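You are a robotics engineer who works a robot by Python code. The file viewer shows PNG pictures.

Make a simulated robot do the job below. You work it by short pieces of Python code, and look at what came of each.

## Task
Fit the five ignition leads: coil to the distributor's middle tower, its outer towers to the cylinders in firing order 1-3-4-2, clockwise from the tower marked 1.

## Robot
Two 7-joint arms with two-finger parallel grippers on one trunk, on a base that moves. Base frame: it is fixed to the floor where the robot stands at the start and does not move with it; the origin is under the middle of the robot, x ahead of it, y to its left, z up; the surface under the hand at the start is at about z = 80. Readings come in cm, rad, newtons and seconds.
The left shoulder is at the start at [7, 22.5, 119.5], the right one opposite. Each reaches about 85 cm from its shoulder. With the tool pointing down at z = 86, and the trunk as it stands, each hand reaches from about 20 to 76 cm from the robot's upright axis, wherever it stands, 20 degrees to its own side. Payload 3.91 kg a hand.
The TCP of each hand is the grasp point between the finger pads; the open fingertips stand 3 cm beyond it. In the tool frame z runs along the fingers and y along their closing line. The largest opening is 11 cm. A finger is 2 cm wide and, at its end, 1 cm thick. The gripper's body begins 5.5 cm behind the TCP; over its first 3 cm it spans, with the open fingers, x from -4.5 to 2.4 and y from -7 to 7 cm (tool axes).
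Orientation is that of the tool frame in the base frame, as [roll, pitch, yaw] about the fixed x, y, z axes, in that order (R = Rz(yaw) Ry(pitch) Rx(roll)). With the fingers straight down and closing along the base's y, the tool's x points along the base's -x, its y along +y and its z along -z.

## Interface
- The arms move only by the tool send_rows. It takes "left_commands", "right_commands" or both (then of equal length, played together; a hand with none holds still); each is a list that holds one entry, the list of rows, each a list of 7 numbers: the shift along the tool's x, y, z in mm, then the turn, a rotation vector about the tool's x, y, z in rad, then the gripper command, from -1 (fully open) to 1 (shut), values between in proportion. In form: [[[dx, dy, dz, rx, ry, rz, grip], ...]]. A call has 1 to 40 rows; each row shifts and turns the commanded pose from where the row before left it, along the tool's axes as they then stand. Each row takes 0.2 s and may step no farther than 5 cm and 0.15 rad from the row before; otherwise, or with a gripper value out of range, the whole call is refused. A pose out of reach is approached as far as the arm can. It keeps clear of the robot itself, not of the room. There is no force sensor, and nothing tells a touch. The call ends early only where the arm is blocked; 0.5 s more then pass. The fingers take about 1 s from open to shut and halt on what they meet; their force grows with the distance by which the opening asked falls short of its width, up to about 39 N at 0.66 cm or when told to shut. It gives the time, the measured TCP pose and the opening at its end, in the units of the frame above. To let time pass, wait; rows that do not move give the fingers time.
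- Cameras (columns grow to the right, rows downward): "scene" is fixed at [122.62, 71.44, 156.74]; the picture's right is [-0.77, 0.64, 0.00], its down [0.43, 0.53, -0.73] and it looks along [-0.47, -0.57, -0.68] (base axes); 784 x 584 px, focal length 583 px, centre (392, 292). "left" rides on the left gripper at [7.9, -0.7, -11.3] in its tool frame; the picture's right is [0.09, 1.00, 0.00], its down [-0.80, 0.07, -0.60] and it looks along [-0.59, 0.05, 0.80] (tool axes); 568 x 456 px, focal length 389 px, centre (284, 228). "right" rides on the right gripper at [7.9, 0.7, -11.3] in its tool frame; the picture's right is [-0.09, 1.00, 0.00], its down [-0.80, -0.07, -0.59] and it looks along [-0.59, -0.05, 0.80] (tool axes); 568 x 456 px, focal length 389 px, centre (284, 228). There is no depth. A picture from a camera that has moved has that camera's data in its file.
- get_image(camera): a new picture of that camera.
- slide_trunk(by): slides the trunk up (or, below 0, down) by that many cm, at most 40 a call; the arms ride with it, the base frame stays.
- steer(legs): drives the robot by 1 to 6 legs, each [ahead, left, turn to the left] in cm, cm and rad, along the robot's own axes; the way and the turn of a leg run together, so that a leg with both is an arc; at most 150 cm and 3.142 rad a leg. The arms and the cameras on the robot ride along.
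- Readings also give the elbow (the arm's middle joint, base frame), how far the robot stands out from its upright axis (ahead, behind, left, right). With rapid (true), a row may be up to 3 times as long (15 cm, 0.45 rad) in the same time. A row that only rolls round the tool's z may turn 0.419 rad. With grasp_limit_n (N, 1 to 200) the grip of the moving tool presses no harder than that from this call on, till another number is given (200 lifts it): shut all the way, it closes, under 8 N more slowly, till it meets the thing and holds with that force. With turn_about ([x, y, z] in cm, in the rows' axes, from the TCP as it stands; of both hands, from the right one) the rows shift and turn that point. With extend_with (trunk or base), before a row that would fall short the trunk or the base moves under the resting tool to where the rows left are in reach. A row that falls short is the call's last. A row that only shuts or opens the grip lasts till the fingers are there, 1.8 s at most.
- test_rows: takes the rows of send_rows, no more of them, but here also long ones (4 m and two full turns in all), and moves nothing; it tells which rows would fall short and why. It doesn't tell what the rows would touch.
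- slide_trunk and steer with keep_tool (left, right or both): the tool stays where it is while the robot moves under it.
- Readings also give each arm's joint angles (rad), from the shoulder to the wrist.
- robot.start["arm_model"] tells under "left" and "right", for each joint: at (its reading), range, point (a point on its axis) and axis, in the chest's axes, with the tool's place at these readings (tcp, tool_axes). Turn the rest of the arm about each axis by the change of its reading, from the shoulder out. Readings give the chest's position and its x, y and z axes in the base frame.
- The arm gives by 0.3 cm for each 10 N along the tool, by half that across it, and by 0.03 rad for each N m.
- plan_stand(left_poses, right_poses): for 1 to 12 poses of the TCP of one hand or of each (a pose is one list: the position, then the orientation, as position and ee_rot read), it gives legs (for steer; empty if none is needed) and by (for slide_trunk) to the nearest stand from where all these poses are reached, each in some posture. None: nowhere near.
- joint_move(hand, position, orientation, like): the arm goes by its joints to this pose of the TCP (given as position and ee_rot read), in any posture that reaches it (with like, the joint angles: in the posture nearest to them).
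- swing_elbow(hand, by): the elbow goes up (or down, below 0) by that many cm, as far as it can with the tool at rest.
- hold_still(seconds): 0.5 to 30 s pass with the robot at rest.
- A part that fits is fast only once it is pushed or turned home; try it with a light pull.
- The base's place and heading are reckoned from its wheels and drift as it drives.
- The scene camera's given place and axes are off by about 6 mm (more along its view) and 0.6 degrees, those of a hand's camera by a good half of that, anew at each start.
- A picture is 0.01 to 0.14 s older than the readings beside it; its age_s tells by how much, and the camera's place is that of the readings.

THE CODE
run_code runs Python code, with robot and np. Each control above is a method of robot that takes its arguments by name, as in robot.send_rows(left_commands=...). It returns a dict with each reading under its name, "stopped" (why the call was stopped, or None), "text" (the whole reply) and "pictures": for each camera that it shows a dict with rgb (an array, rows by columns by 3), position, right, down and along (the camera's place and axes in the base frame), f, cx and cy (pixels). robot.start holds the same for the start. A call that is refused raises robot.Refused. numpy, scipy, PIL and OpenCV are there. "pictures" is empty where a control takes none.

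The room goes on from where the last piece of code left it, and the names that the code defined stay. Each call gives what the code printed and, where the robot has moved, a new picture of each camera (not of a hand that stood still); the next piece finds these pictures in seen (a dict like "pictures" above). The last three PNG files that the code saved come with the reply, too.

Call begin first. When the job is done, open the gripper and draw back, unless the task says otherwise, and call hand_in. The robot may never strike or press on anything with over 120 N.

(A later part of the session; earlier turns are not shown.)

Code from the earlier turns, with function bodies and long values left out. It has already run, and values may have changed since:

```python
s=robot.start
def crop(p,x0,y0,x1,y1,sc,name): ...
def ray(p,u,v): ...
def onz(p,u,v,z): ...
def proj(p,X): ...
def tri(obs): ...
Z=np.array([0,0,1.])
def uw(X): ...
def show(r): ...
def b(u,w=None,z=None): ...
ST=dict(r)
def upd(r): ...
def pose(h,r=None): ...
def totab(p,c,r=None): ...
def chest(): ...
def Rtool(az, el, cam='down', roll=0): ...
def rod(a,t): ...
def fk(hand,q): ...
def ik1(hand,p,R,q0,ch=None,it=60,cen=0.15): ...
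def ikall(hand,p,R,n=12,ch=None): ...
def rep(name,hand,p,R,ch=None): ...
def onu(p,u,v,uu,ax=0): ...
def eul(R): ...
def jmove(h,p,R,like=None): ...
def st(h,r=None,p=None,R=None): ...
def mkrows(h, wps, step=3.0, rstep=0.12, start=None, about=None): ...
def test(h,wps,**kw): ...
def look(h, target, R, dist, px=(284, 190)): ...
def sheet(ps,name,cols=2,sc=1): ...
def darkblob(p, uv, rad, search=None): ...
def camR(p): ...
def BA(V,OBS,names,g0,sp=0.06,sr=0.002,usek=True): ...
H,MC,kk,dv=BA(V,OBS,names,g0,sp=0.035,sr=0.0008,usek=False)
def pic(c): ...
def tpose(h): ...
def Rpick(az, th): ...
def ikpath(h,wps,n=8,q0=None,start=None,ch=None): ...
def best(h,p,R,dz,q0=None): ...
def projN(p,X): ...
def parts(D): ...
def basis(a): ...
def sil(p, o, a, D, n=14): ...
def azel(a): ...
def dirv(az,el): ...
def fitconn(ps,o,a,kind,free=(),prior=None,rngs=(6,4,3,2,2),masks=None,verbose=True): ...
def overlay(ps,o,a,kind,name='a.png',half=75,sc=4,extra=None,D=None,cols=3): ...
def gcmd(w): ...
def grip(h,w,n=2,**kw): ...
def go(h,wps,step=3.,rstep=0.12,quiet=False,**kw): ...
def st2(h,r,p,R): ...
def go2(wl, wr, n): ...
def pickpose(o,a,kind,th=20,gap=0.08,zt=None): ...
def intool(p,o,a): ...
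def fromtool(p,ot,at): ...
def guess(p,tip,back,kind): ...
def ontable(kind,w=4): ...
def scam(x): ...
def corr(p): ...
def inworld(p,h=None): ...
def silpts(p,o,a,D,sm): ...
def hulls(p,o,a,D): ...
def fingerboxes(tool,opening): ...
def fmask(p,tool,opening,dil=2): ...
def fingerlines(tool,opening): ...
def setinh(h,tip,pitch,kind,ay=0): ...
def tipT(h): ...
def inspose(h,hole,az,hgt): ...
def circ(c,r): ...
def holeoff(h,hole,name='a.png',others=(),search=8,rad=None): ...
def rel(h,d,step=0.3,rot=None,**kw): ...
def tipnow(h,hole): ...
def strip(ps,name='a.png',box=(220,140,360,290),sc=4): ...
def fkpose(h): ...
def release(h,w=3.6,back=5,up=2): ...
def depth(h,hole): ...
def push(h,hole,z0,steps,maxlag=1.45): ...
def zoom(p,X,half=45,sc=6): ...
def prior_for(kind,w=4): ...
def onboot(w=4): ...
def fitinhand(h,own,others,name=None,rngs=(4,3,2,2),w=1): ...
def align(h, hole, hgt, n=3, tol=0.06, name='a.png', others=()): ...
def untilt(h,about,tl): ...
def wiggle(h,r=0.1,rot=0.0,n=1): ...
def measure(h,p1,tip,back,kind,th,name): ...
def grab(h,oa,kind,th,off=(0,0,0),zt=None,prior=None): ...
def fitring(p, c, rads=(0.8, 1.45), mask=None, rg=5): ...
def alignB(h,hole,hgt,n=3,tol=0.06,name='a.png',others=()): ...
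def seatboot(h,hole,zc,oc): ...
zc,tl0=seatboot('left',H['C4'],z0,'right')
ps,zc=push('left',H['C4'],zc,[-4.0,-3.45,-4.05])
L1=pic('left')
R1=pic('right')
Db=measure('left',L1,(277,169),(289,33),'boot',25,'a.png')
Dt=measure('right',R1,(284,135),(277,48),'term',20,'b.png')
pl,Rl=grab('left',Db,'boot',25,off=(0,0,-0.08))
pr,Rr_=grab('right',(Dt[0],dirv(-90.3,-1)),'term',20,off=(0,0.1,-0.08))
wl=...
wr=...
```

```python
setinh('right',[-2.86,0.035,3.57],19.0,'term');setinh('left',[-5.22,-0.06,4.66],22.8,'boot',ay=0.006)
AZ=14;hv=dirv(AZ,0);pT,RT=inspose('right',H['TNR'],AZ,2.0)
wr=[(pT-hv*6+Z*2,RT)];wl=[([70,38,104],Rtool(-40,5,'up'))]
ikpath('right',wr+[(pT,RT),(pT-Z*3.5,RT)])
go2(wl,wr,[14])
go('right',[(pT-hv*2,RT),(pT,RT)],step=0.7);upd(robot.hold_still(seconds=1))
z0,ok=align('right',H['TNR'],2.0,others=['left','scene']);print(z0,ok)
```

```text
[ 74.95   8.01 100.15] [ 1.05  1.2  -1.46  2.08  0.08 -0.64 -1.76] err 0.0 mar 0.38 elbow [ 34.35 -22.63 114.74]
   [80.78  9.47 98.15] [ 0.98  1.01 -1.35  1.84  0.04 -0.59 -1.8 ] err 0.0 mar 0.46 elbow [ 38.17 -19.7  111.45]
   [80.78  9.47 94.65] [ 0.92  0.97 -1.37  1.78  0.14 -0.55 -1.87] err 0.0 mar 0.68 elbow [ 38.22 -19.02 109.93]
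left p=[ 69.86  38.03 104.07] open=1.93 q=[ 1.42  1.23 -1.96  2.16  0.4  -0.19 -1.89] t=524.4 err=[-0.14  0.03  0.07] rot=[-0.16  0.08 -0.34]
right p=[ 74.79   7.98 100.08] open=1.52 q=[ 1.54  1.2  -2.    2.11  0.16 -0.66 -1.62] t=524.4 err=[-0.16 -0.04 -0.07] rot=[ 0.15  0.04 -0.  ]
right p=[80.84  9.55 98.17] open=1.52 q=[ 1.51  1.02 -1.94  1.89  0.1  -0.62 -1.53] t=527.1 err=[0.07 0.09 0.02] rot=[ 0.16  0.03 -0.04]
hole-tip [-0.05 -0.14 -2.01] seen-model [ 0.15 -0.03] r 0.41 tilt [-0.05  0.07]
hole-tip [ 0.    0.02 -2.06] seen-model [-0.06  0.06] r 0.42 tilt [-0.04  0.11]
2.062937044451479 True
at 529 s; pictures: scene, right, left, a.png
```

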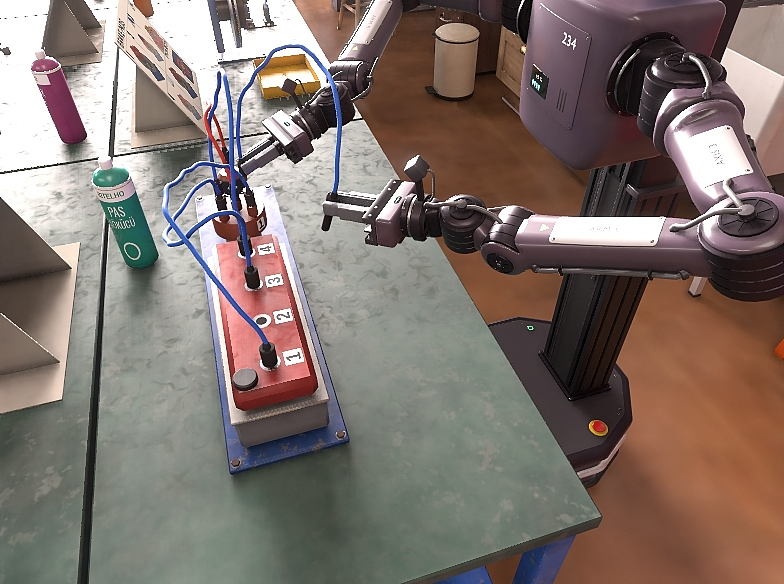

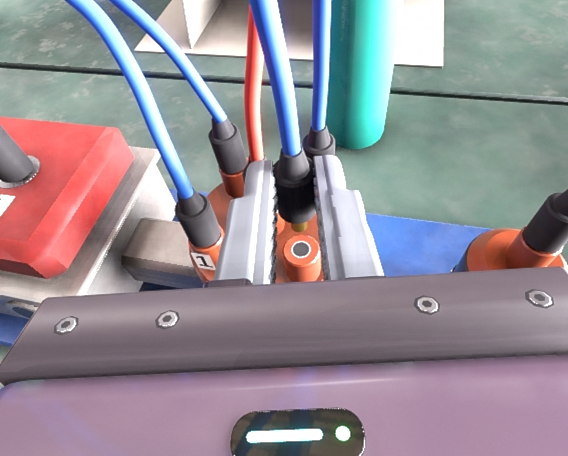

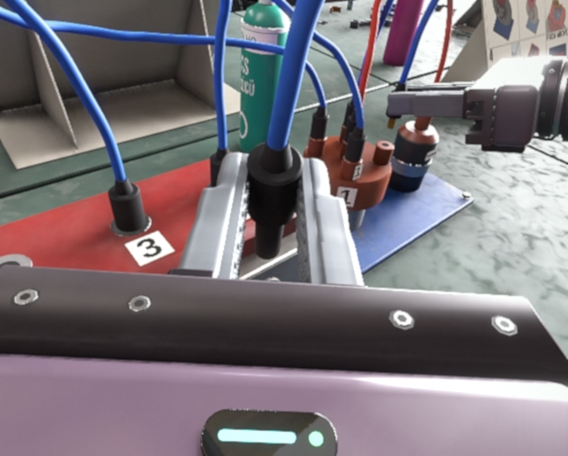

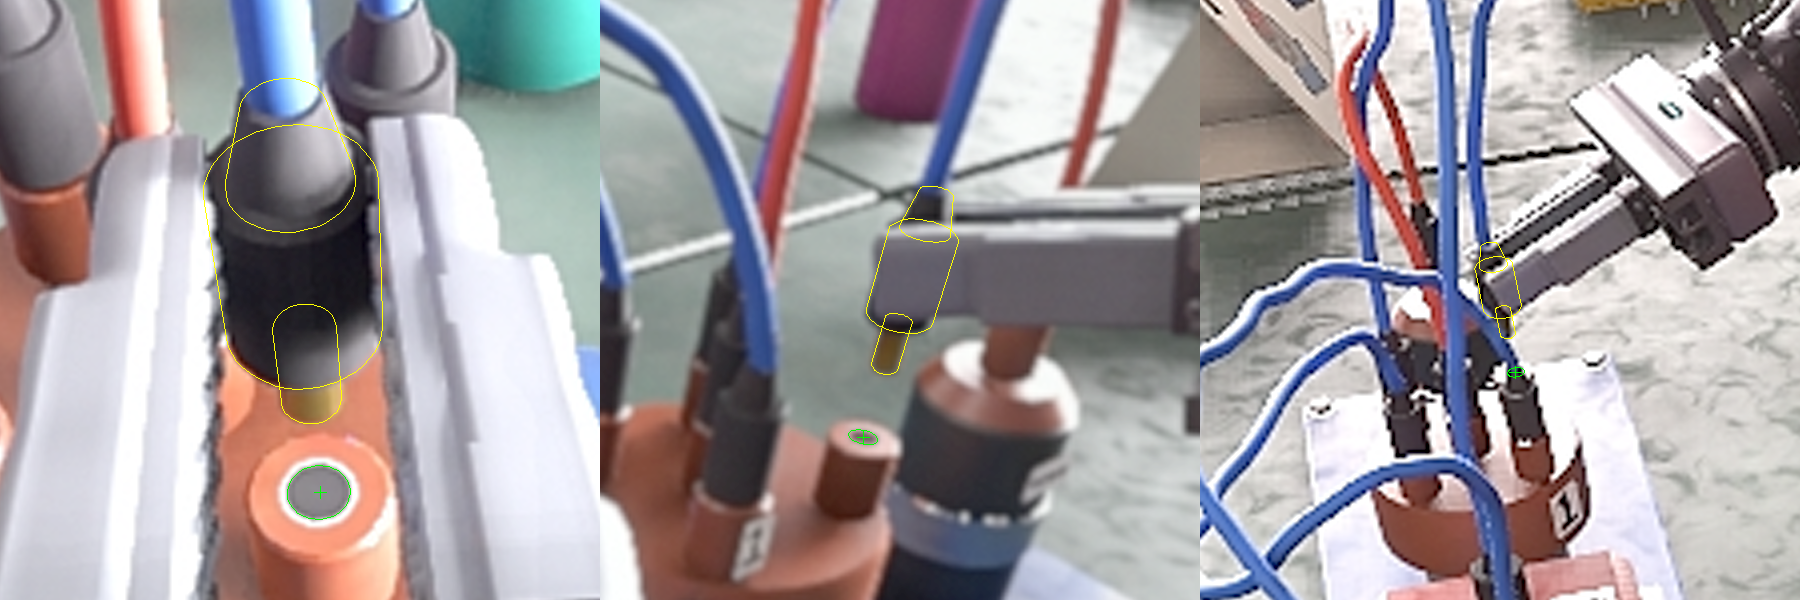

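```python
ps,zc=push('right',H['TNR'],z0,[0.3,-0.6,-1.5,-2.1,-2.5]);strip(ps[-4:],'b.png',sc=3)
```

```text
cmd 0.30 tip [ 0.01 -0.04  0.27] lag -0.03 tilt [-0.05  0.21] 1.52 
cmd -0.60 tip [-0.02  0.01 -0.45] lag 0.15 tilt [ 0.33 -0.12] 1.52 
cmd -1.50 tip [-0.04 -0.03 -0.88] lag 0.62 tilt [0.86 0.05] 1.52 
cmd -2.10 tip [-0.08 -0.05 -1.27] lag 0.83 tilt [0.94 0.22] 1.52 
cmd -2.50 tip [-0.09 -0.02 -1.36] lag 1.14 tilt [1.13 0.28] 1.52
at 535 s; pictures: scene, right, b.png
```

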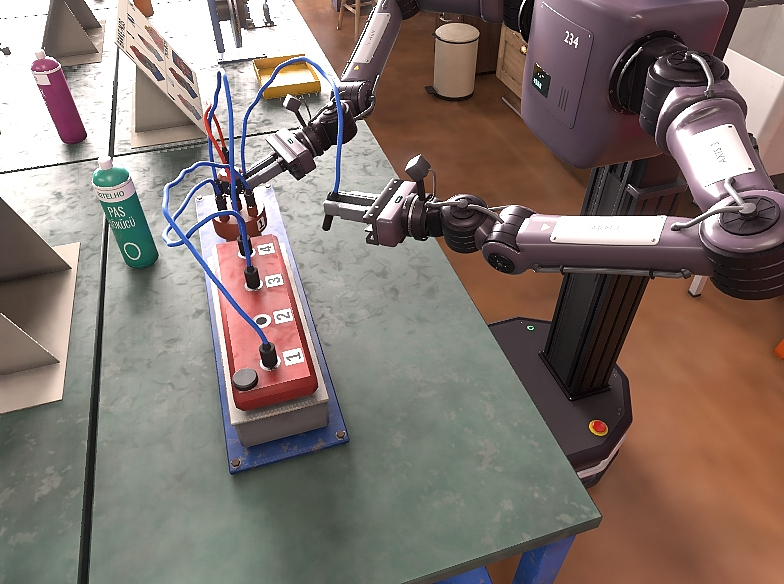

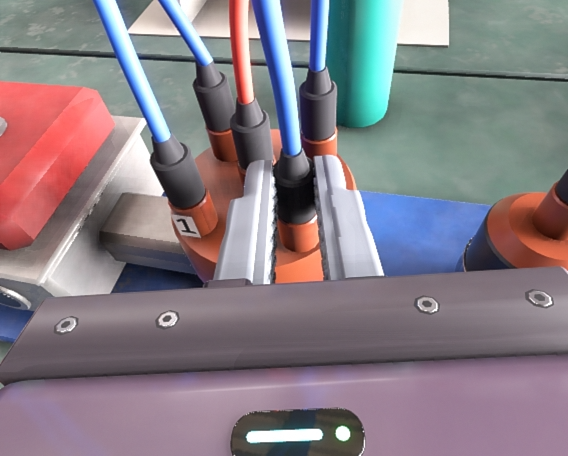

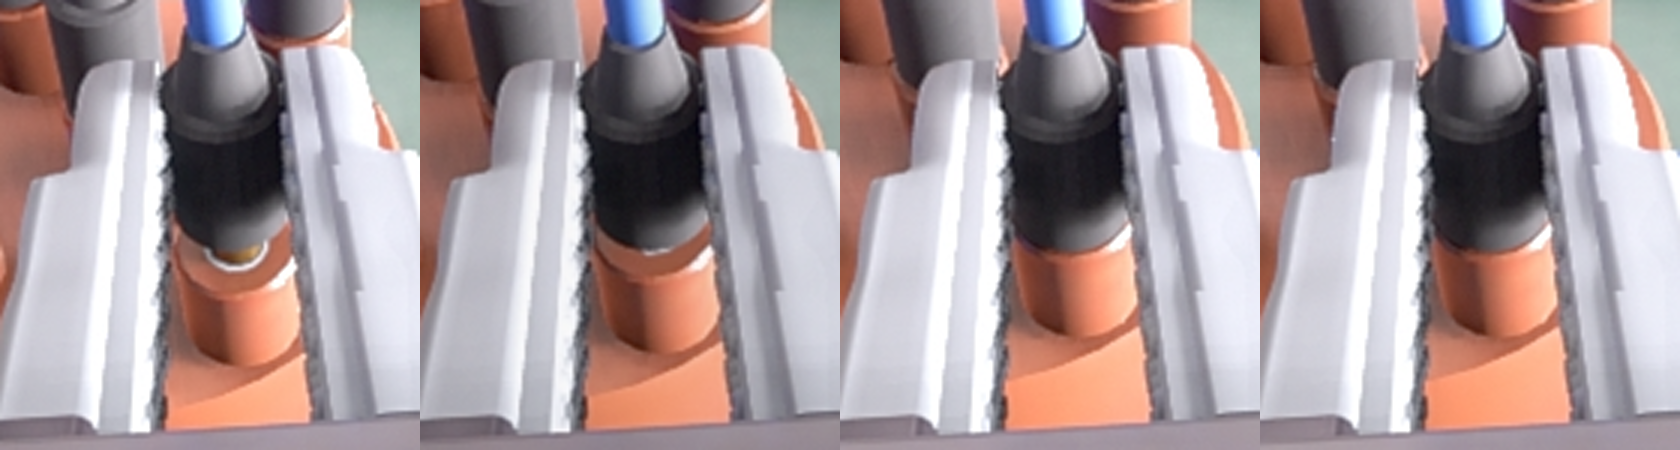

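```python
ps,zc=push('right',H['TNR'],zc,[-1.4,-0.9,-1.45])
grip('right',2.9);p,R=tpose('right')
go('right',[(p-hv*4+Z*1.5,R),(p-hv*10+Z*3,R)],step=1.2)
AZ=-10;hv=dirv(AZ,0);pT,RT=inspose('left',H['C2'],AZ,2.0)
wl=[(pT-hv*7+Z*1,RT)];ikpath('left',wl+[(pT,RT),(pT-Z*6,RT)]);go('left',wl,step=1,rstep=0.06)
go('left',[(pT-hv*3,RT),(pT,RT)],step=0.6)
go('right',[([69,18,99],Rtool(35,5,'up')),([73,30,99],Rtool(50,0,'up'))],step=1.5);grip('right',6)
upd(robot.hold_still(seconds=1))
z0,ok=alignB('left',H['C2'],2.0,others=['right','scene']);print(z0,ok)
```

```text
cmd -1.40 tip [-0.11 -0.09 -1.33] lag 0.07 tilt [ 0.35 -0.02] 1.52 
cmd -0.90 tip [-0.04 -0.11 -1.41] lag -0.51 tilt [-0.56 -0.36] 1.52 
cmd -1.45 tip [-0.06 -0.08 -1.38] lag 0.07 tilt [-0.07 -0.2 ] 1.52 
right p=[80.79  9.42 94.84] open=2.93 q=[ 1.45  0.97 -1.99  1.82  0.23 -0.6  -1.59] t=538.6
right p=[71.01  6.89 97.68] open=2.93 q=[ 1.44  1.29 -2.02  2.2   0.31 -0.65 -1.77] t=541.1 err=[ 0.    0.04 -0.03] rot=[0.01 0.03 0.01]
   [ 76.96  48.27 101.96] [ 1.16  1.2  -1.38  2.05 -0.24 -0.69 -1.54] err 0.0 mar 0.35 elbow [ 35.22  76.88 115.03]
   [ 83.85  47.06 100.96] [ 1.11  0.99 -1.28  1.78 -0.26 -0.63 -1.62] err 0.0 mar 0.49 elbow [ 39.87  73.63 112.22]
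   [83.85 47.06 94.96] [ 1.    0.95 -1.33  1.71 -0.06 -0.59 -1.74] err 0.0 mar 0.74 elbow [ 39.74  72.86 109.88]
left p=[ 77.06  48.28 101.97] open=1.93 q=[ 1.52  1.21 -1.79  2.07 -0.16 -0.68 -1.44] t=544.2 err=[0.1  0.01 0.01] rot=[-0.21 -0.43 -0.13]
left p=[ 83.7   47.27 101.06] open=1.93 q=[ 1.57  1.   -1.83  1.81 -0.2  -0.6  -1.36] t=548.7 err=[-0.15  0.21  0.1 ] rot=[ 0.01  0.2  -0.1 ]
right p=[73.08 30.09 98.97] open=2.93 q=[ 1.37  0.7  -2.04  1.81  0.61 -0.19 -1.87] t=553.2 err=[ 0.08  0.09 -0.03] rot=[-0.3  -0.09 -0.43]
right p=[73.01 30.02 98.98] open=6.01 q=[ 1.38  0.7  -2.04  1.81  0.6  -0.18 -1.86] t=554.2
hole-tip [ 0.03 -0.19 -2.12] seen-model [-0.03  0.09] r [0.78 1.5 ] 37 tilt [-0.1  -0.06]
hole-tip [ 0.09  0.12 -2.14] seen-model [0.02 0.06] r [0.8  1.51] 37 tilt [-0.14 -0.04]
hole-tip [-0.03  0.02 -2.16] seen-model [-0.07 -0.05] r [0.79 1.52] 33 tilt [-0.16  0.05]
2.156934362613352 True
at 557 s; pictures: scene, right, left, a.png
```

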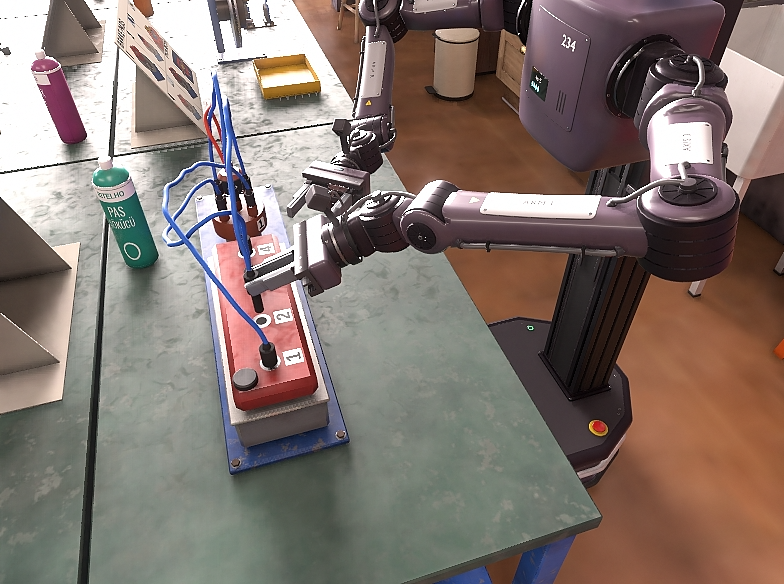

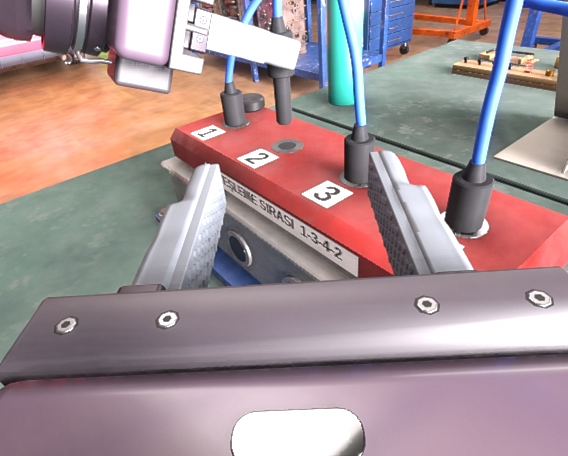

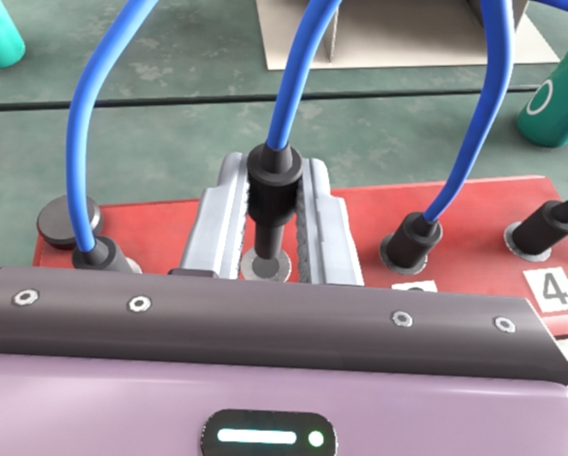

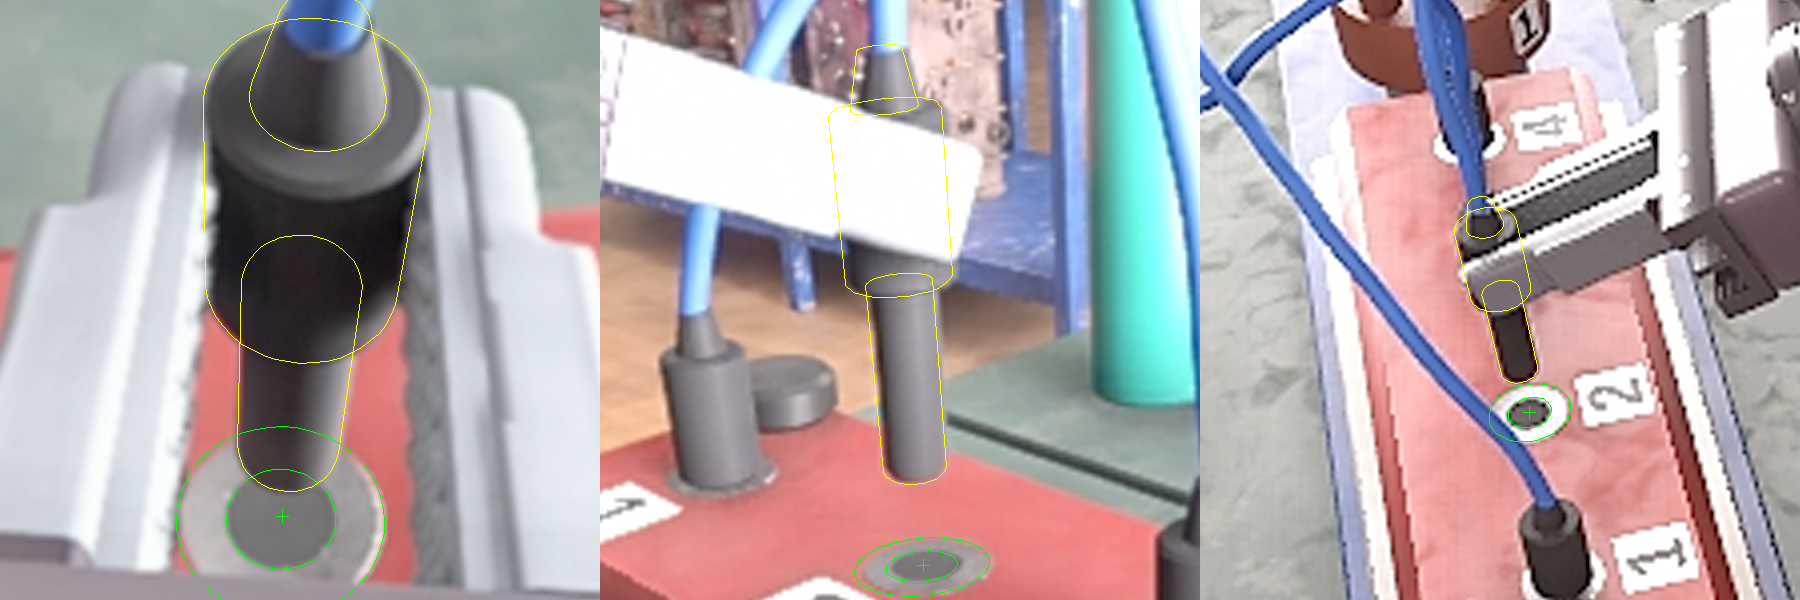

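```python
zc,tl0=seatboot('left',H['C2'],z0,'right')
```

```text
cmd -0.60 tip [ 0.03 -0.   -0.62] lag -0.02 tilt [-0.23 -0.05] 1.93 
cmd -1.80 tip [-0.   -0.04 -1.58] lag 0.22 tilt [ 0.11 -0.31] 1.93 
cmd -2.80 tip [ 0.03  0.04 -2.25] lag 0.55 tilt [ 0.22 -0.23] 1.93 
cmd -3.30 tip [ 0.01  0.09 -2.42] lag 0.88 tilt [ 0.42 -0.08] 1.93 
   after wiggle [ 0.08 -0.05 -2.47] [ 0.52 -0.01] lag 0.83
cmd -3.80 tip [ 0.05  0.02 -2.96] lag 0.84 tilt [ 0.42 -0.15] 1.93 
   after wiggle [ 0.09  0.01 -3.06] [ 0.44 -0.03] lag 0.74
cmd -4.30 tip [ 0.05  0.06 -3.39] lag 0.91 tilt [ 0.51 -0.23] 1.93 
   after wiggle [ 0.05 -0.06 -3.52] [ 0.37 -0.16] lag 0.78
cmd -4.80 tip [ 0.   -0.03 -3.95] lag 0.85 tilt [ 0.62 -0.13] 1.93 
   after wiggle [ 0.01 -0.01 -3.96] [ 0.46 -0.08] lag 0.84
cmd -5.30 tip [ 0.05  0.02 -4.  ] lag 1.30 tilt [ 0.71 -0.12] 1.93 
   after wiggle [ 0.13  0.04 -3.99] [ 0.76 -0.17] lag 1.31
cmd -5.45 tip [ 0.13  0.04 -3.99] lag 1.46 tilt [ 0.77 -0.16] 1.93 
   after wiggle [ 0.13  0.05 -3.9 ] [ 0.81 -0.28] lag 1.55
at 581 s; pictures: scene, right, left, a.png
```

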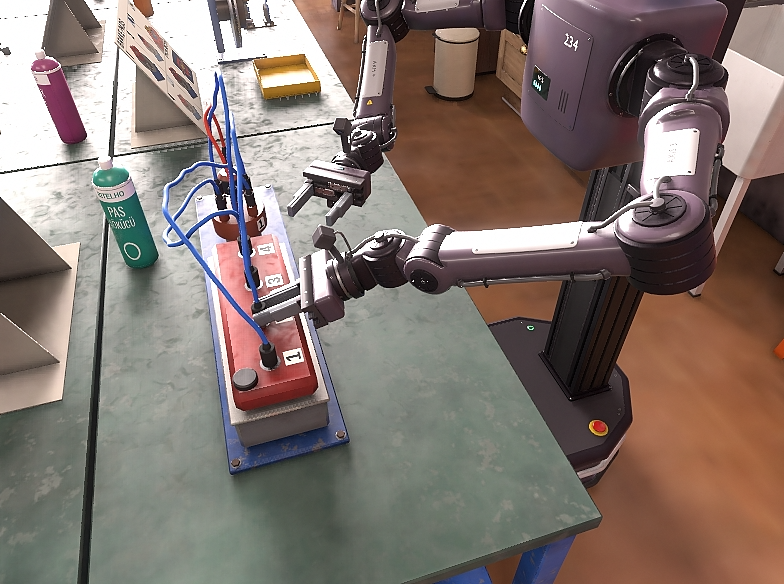

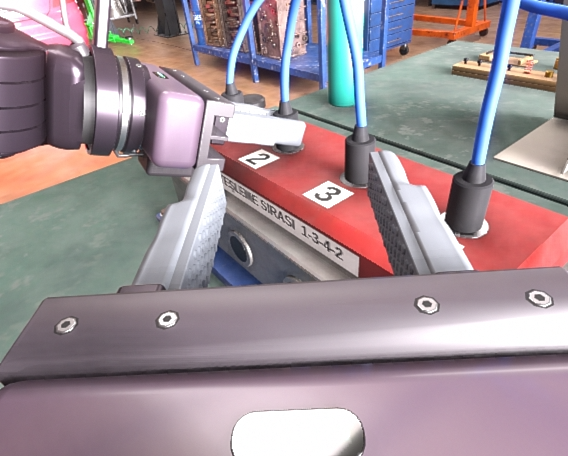

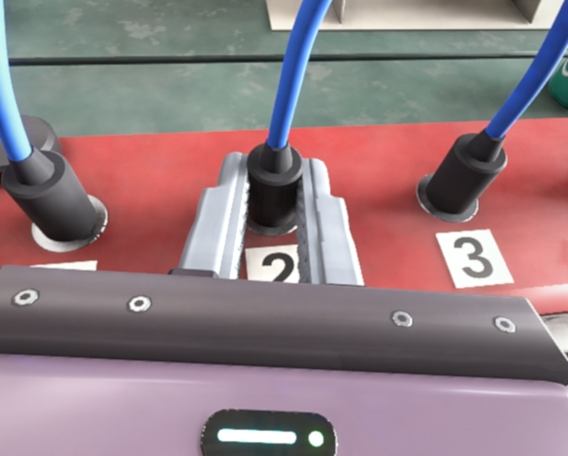

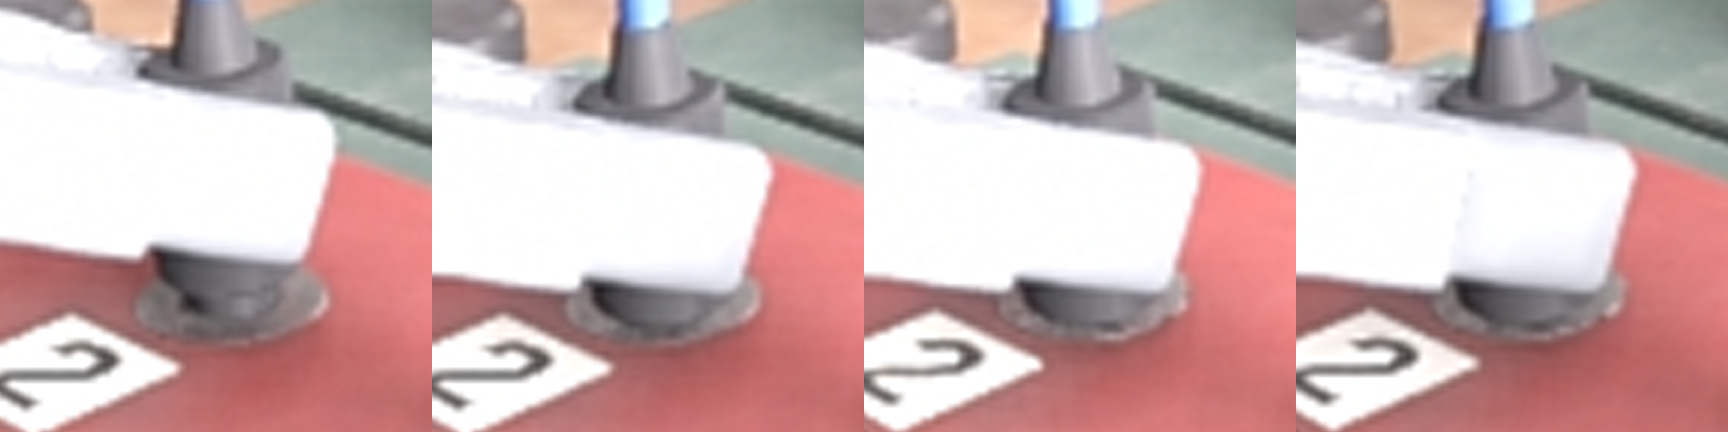

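```python
untilt('left',H['C2']+Z*0.5,-tl0)
ps,zc=push('left',H['C2'],zc,[-4.0,-3.45,-4.05])
release('left',w=4.2)
go('left',[([70,48,97],Rtool(-8,0,'up'))],step=1.5);grip('left',11)
go('right',[([69,18,99],Rtool(30,0,'up')),([73,5,96],Rtool(20,-5,'up'))],step=1.5);grip('right',11)
upd(robot.hold_still(seconds=10))
L=pic('left');Rr=pic('right')
sheet([zoom(L,H[n]+Z*1.5,half=45,sc=5) for n in('C1','C2','C3','C4')],'a.png',cols=4)
sheet([zoom(Rr,H['TC']+Z*1,half=75,sc=6),zoom(Rr,H['COIL']+Z*1,half=75,sc=6)],'b.png')
```

```text
cmd -4.00 tip [ 0.01  0.06 -3.94] lag 0.06 tilt [ 0.42 -0.18] 1.93 
cmd -3.45 tip [-0.01 -0.05 -3.96] lag -0.51 tilt [-0.29  0.05] 1.93 
cmd -4.05 tip [ 0.01 -0.02 -3.99] lag 0.06 tilt [-0.12  0.02] 1.93 
left p=[83.8  47.09 94.98] open=4.22 q=[ 1.44  0.95 -1.88  1.73  0.02 -0.6  -1.48] t=586.0
left p=[ 76.52  48.18 100.12] open=4.22 q=[ 1.5   1.2  -1.84  2.07 -0.09 -0.69 -1.48] t=588.0 err=[-0.07 -0.09  0.05] rot=[ 0.02  0.15 -0.04]
left p=[70.19 48.14 96.85] open=4.22 q=[ 1.18  1.08 -2.13  2.06  1.18 -0.55 -2.24] t=589.5 err=[ 0.19  0.14 -0.15] rot=[-0.08  0.06 -0.02]
left p=[70.12 48.16 96.91] open=11.0 q=[ 1.18  1.09 -2.13  2.07  1.17 -0.55 -2.23] t=590.6
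right p=[72.93  5.   95.8 ] open=6.01 q=[ 1.19  1.12 -2.11  1.88  1.02 -0.23 -2.  ] t=595.4 err=[-0.07 -0.   -0.2 ] rot=[ 0.26  0.33 -0.04]
right p=[72.83  5.11 95.86] open=11.0 q=[ 1.19  1.12 -2.11  1.88  1.03 -0.22 -2.  ] t=596.8
at 607 s; pictures: scene, right, left, a.png, b.png
```

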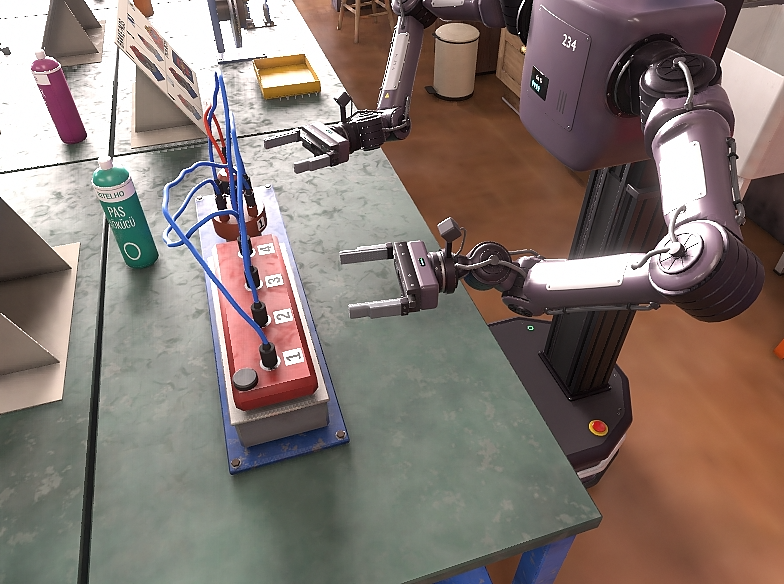

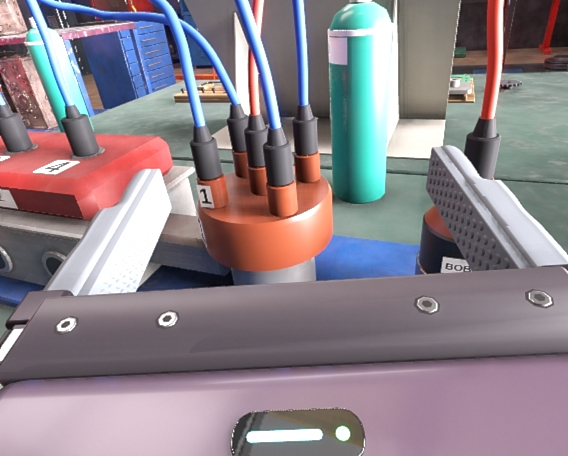

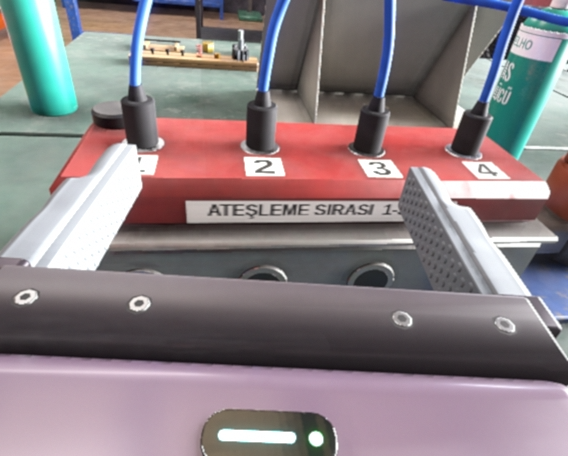

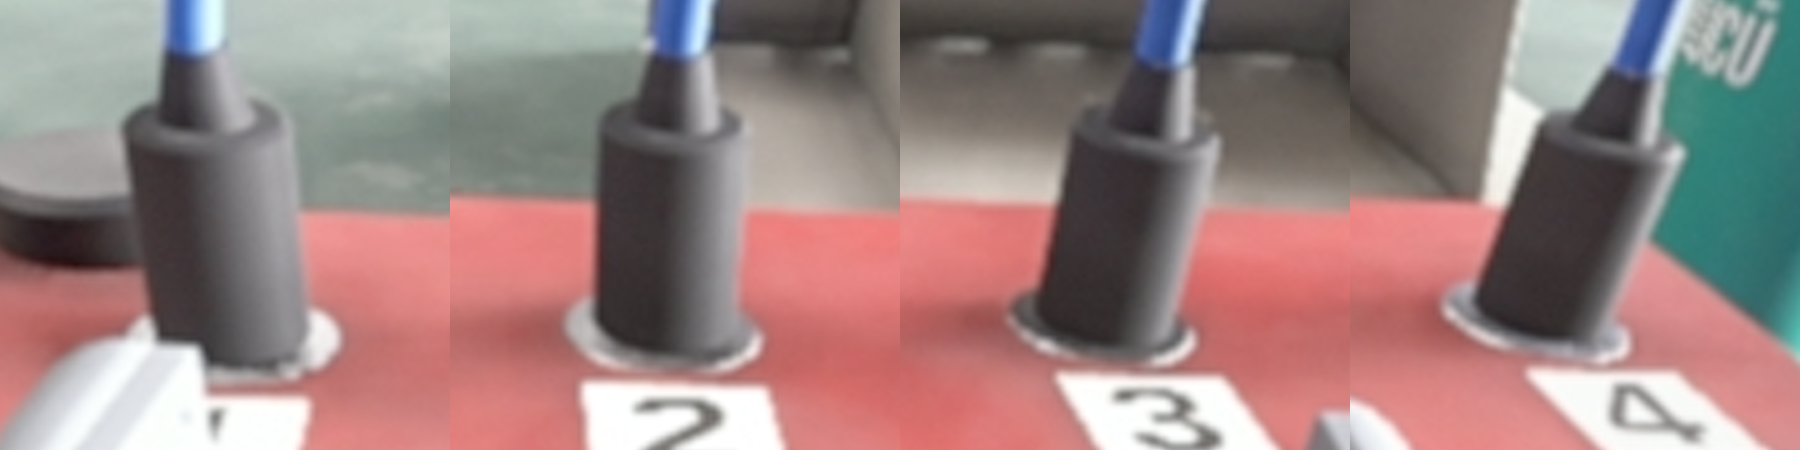

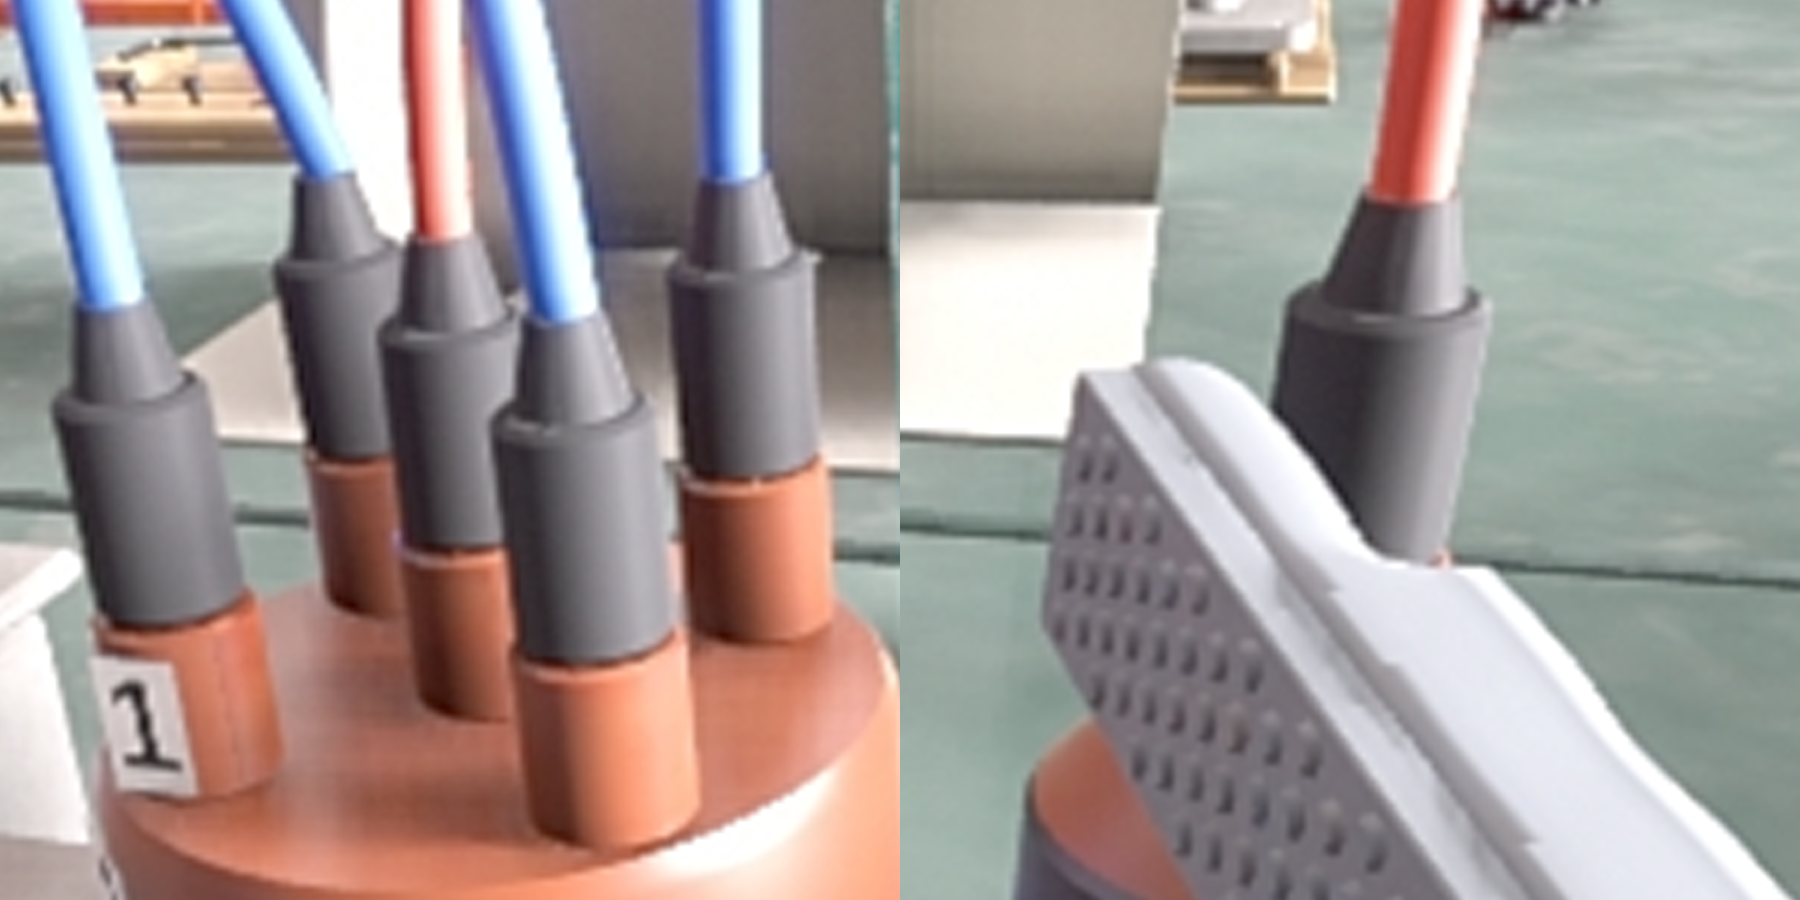

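```python
go('right',[([71,-3,96],Rtool(15,-3,'up'))],step=1.5)
sheet([zoom(pic('right'),H['COIL']+Z*1,half=55,sc=6)],'a.png',cols=1)
go2([([62,54,110],Rtool(-25,15,'up'))],[([62,-2,110],Rtool(30,15,'up'))],[14])
Sa=pic('scene');upd(robot.hold_still(seconds=25));Sb=pic('scene')
sheet([s['pictures']['scene']['rgb'][40:480,20:380],Sa['rgb'][40:480,20:380],Sb['rgb'][40:480,20:380]],'b.png',cols=3,sc=1.6)
```

```text
right p=[70.81 -2.77 96.06] open=11.0 q=[ 1.21  1.32 -2.14  1.92  1.   -0.17 -1.94] t=608.4 err=[-0.19  0.23  0.06] rot=[ 0.37 -0.05 -0.16]
left p=[ 61.96  54.02 109.9 ] open=11.0 q=[ 1.63  1.99 -1.76  2.5  -0.18 -0.11 -1.67] t=612.2 err=[-0.04  0.02 -0.1 ] rot=[-0.07 -0.38  0.25]
right p=[ 62.04  -2.14 110.01] open=11.0 q=[ 1.55  2.01 -1.67  2.41 -0.18  0.09 -1.68] t=612.2 err=[ 0.04 -0.14  0.01] rot=[-0.18 -0.   -0.27]
at 637 s; pictures: scene, right, left, a.png, b.png
```

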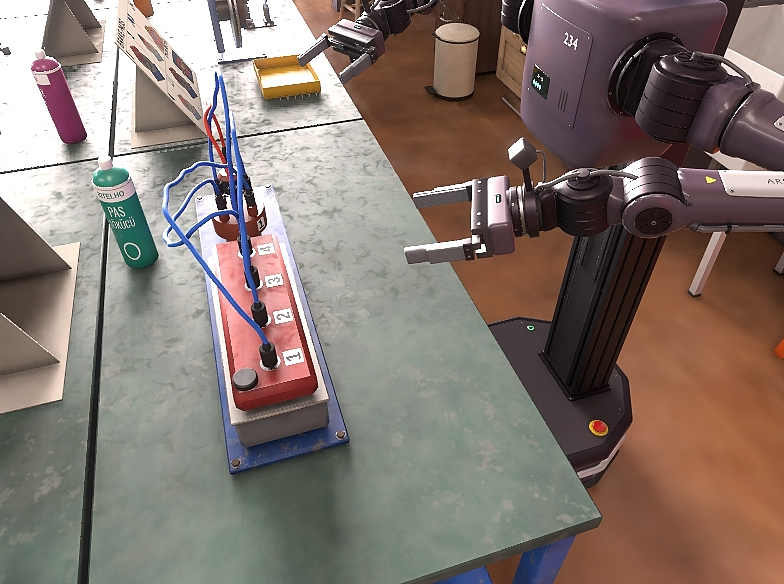

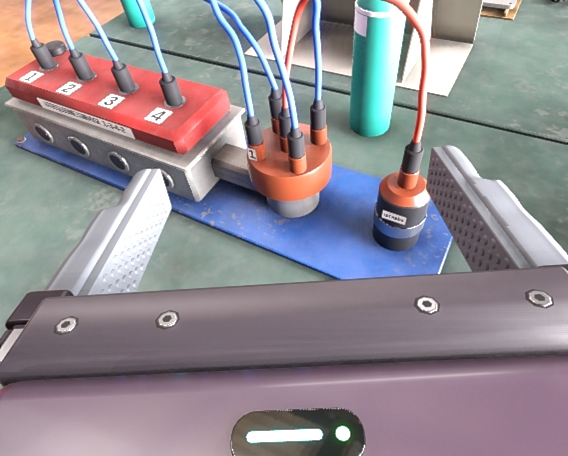

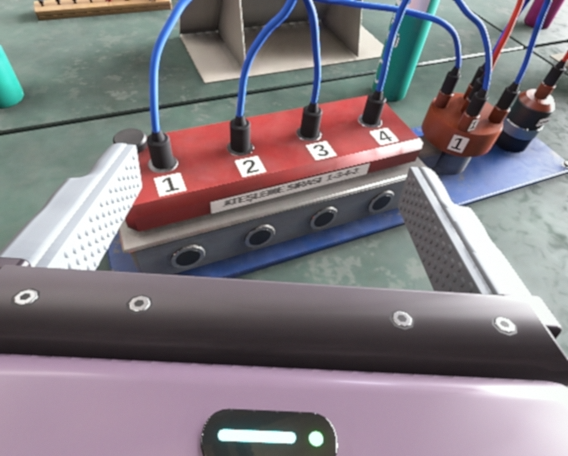

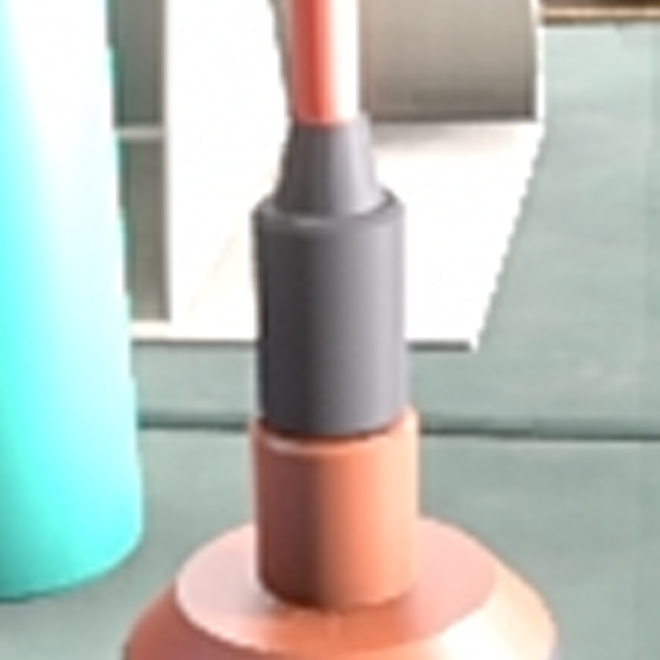

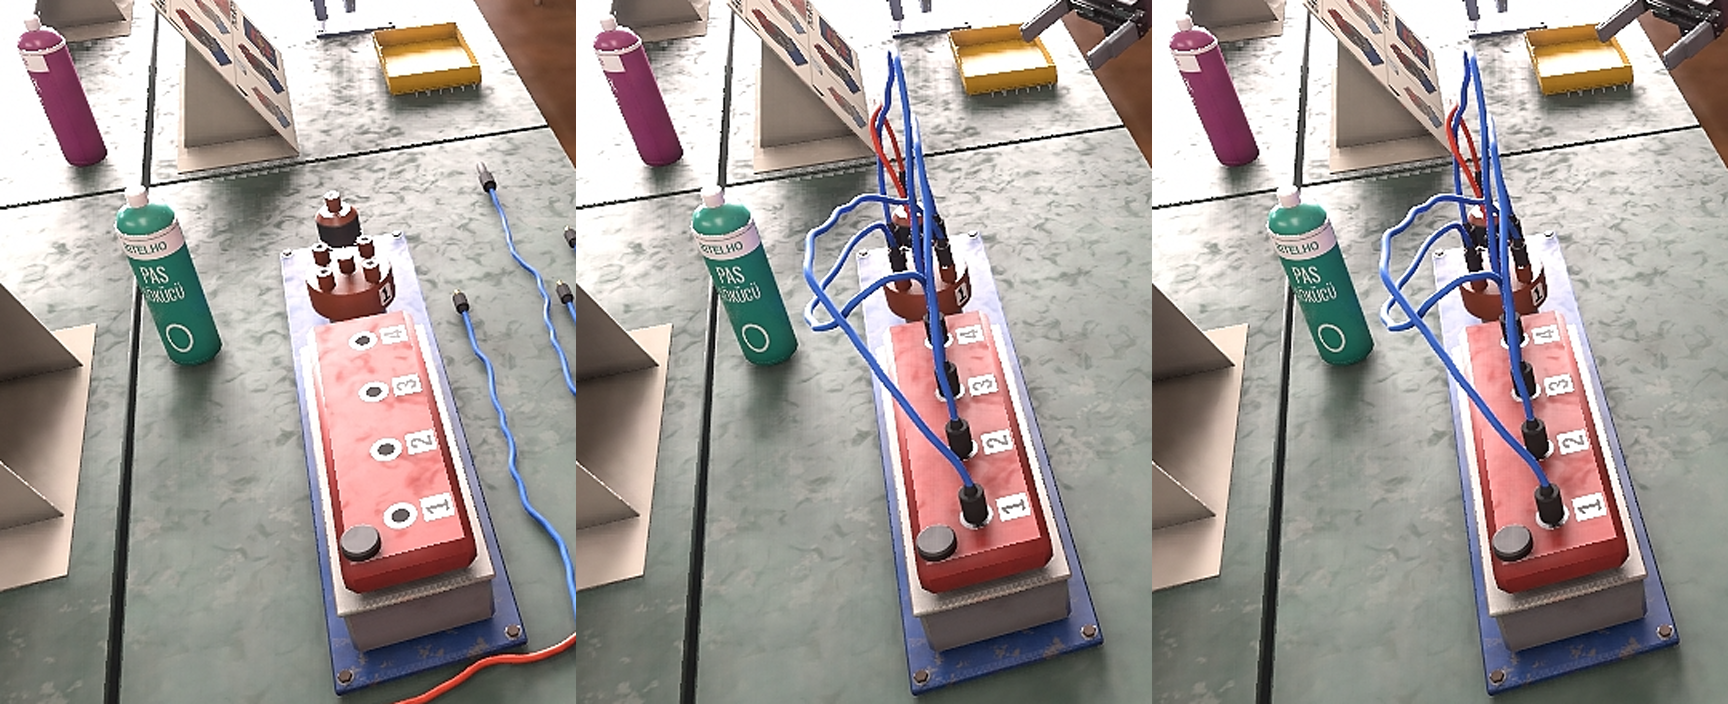

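Request:
hand_in()

```text
Handed in.
```

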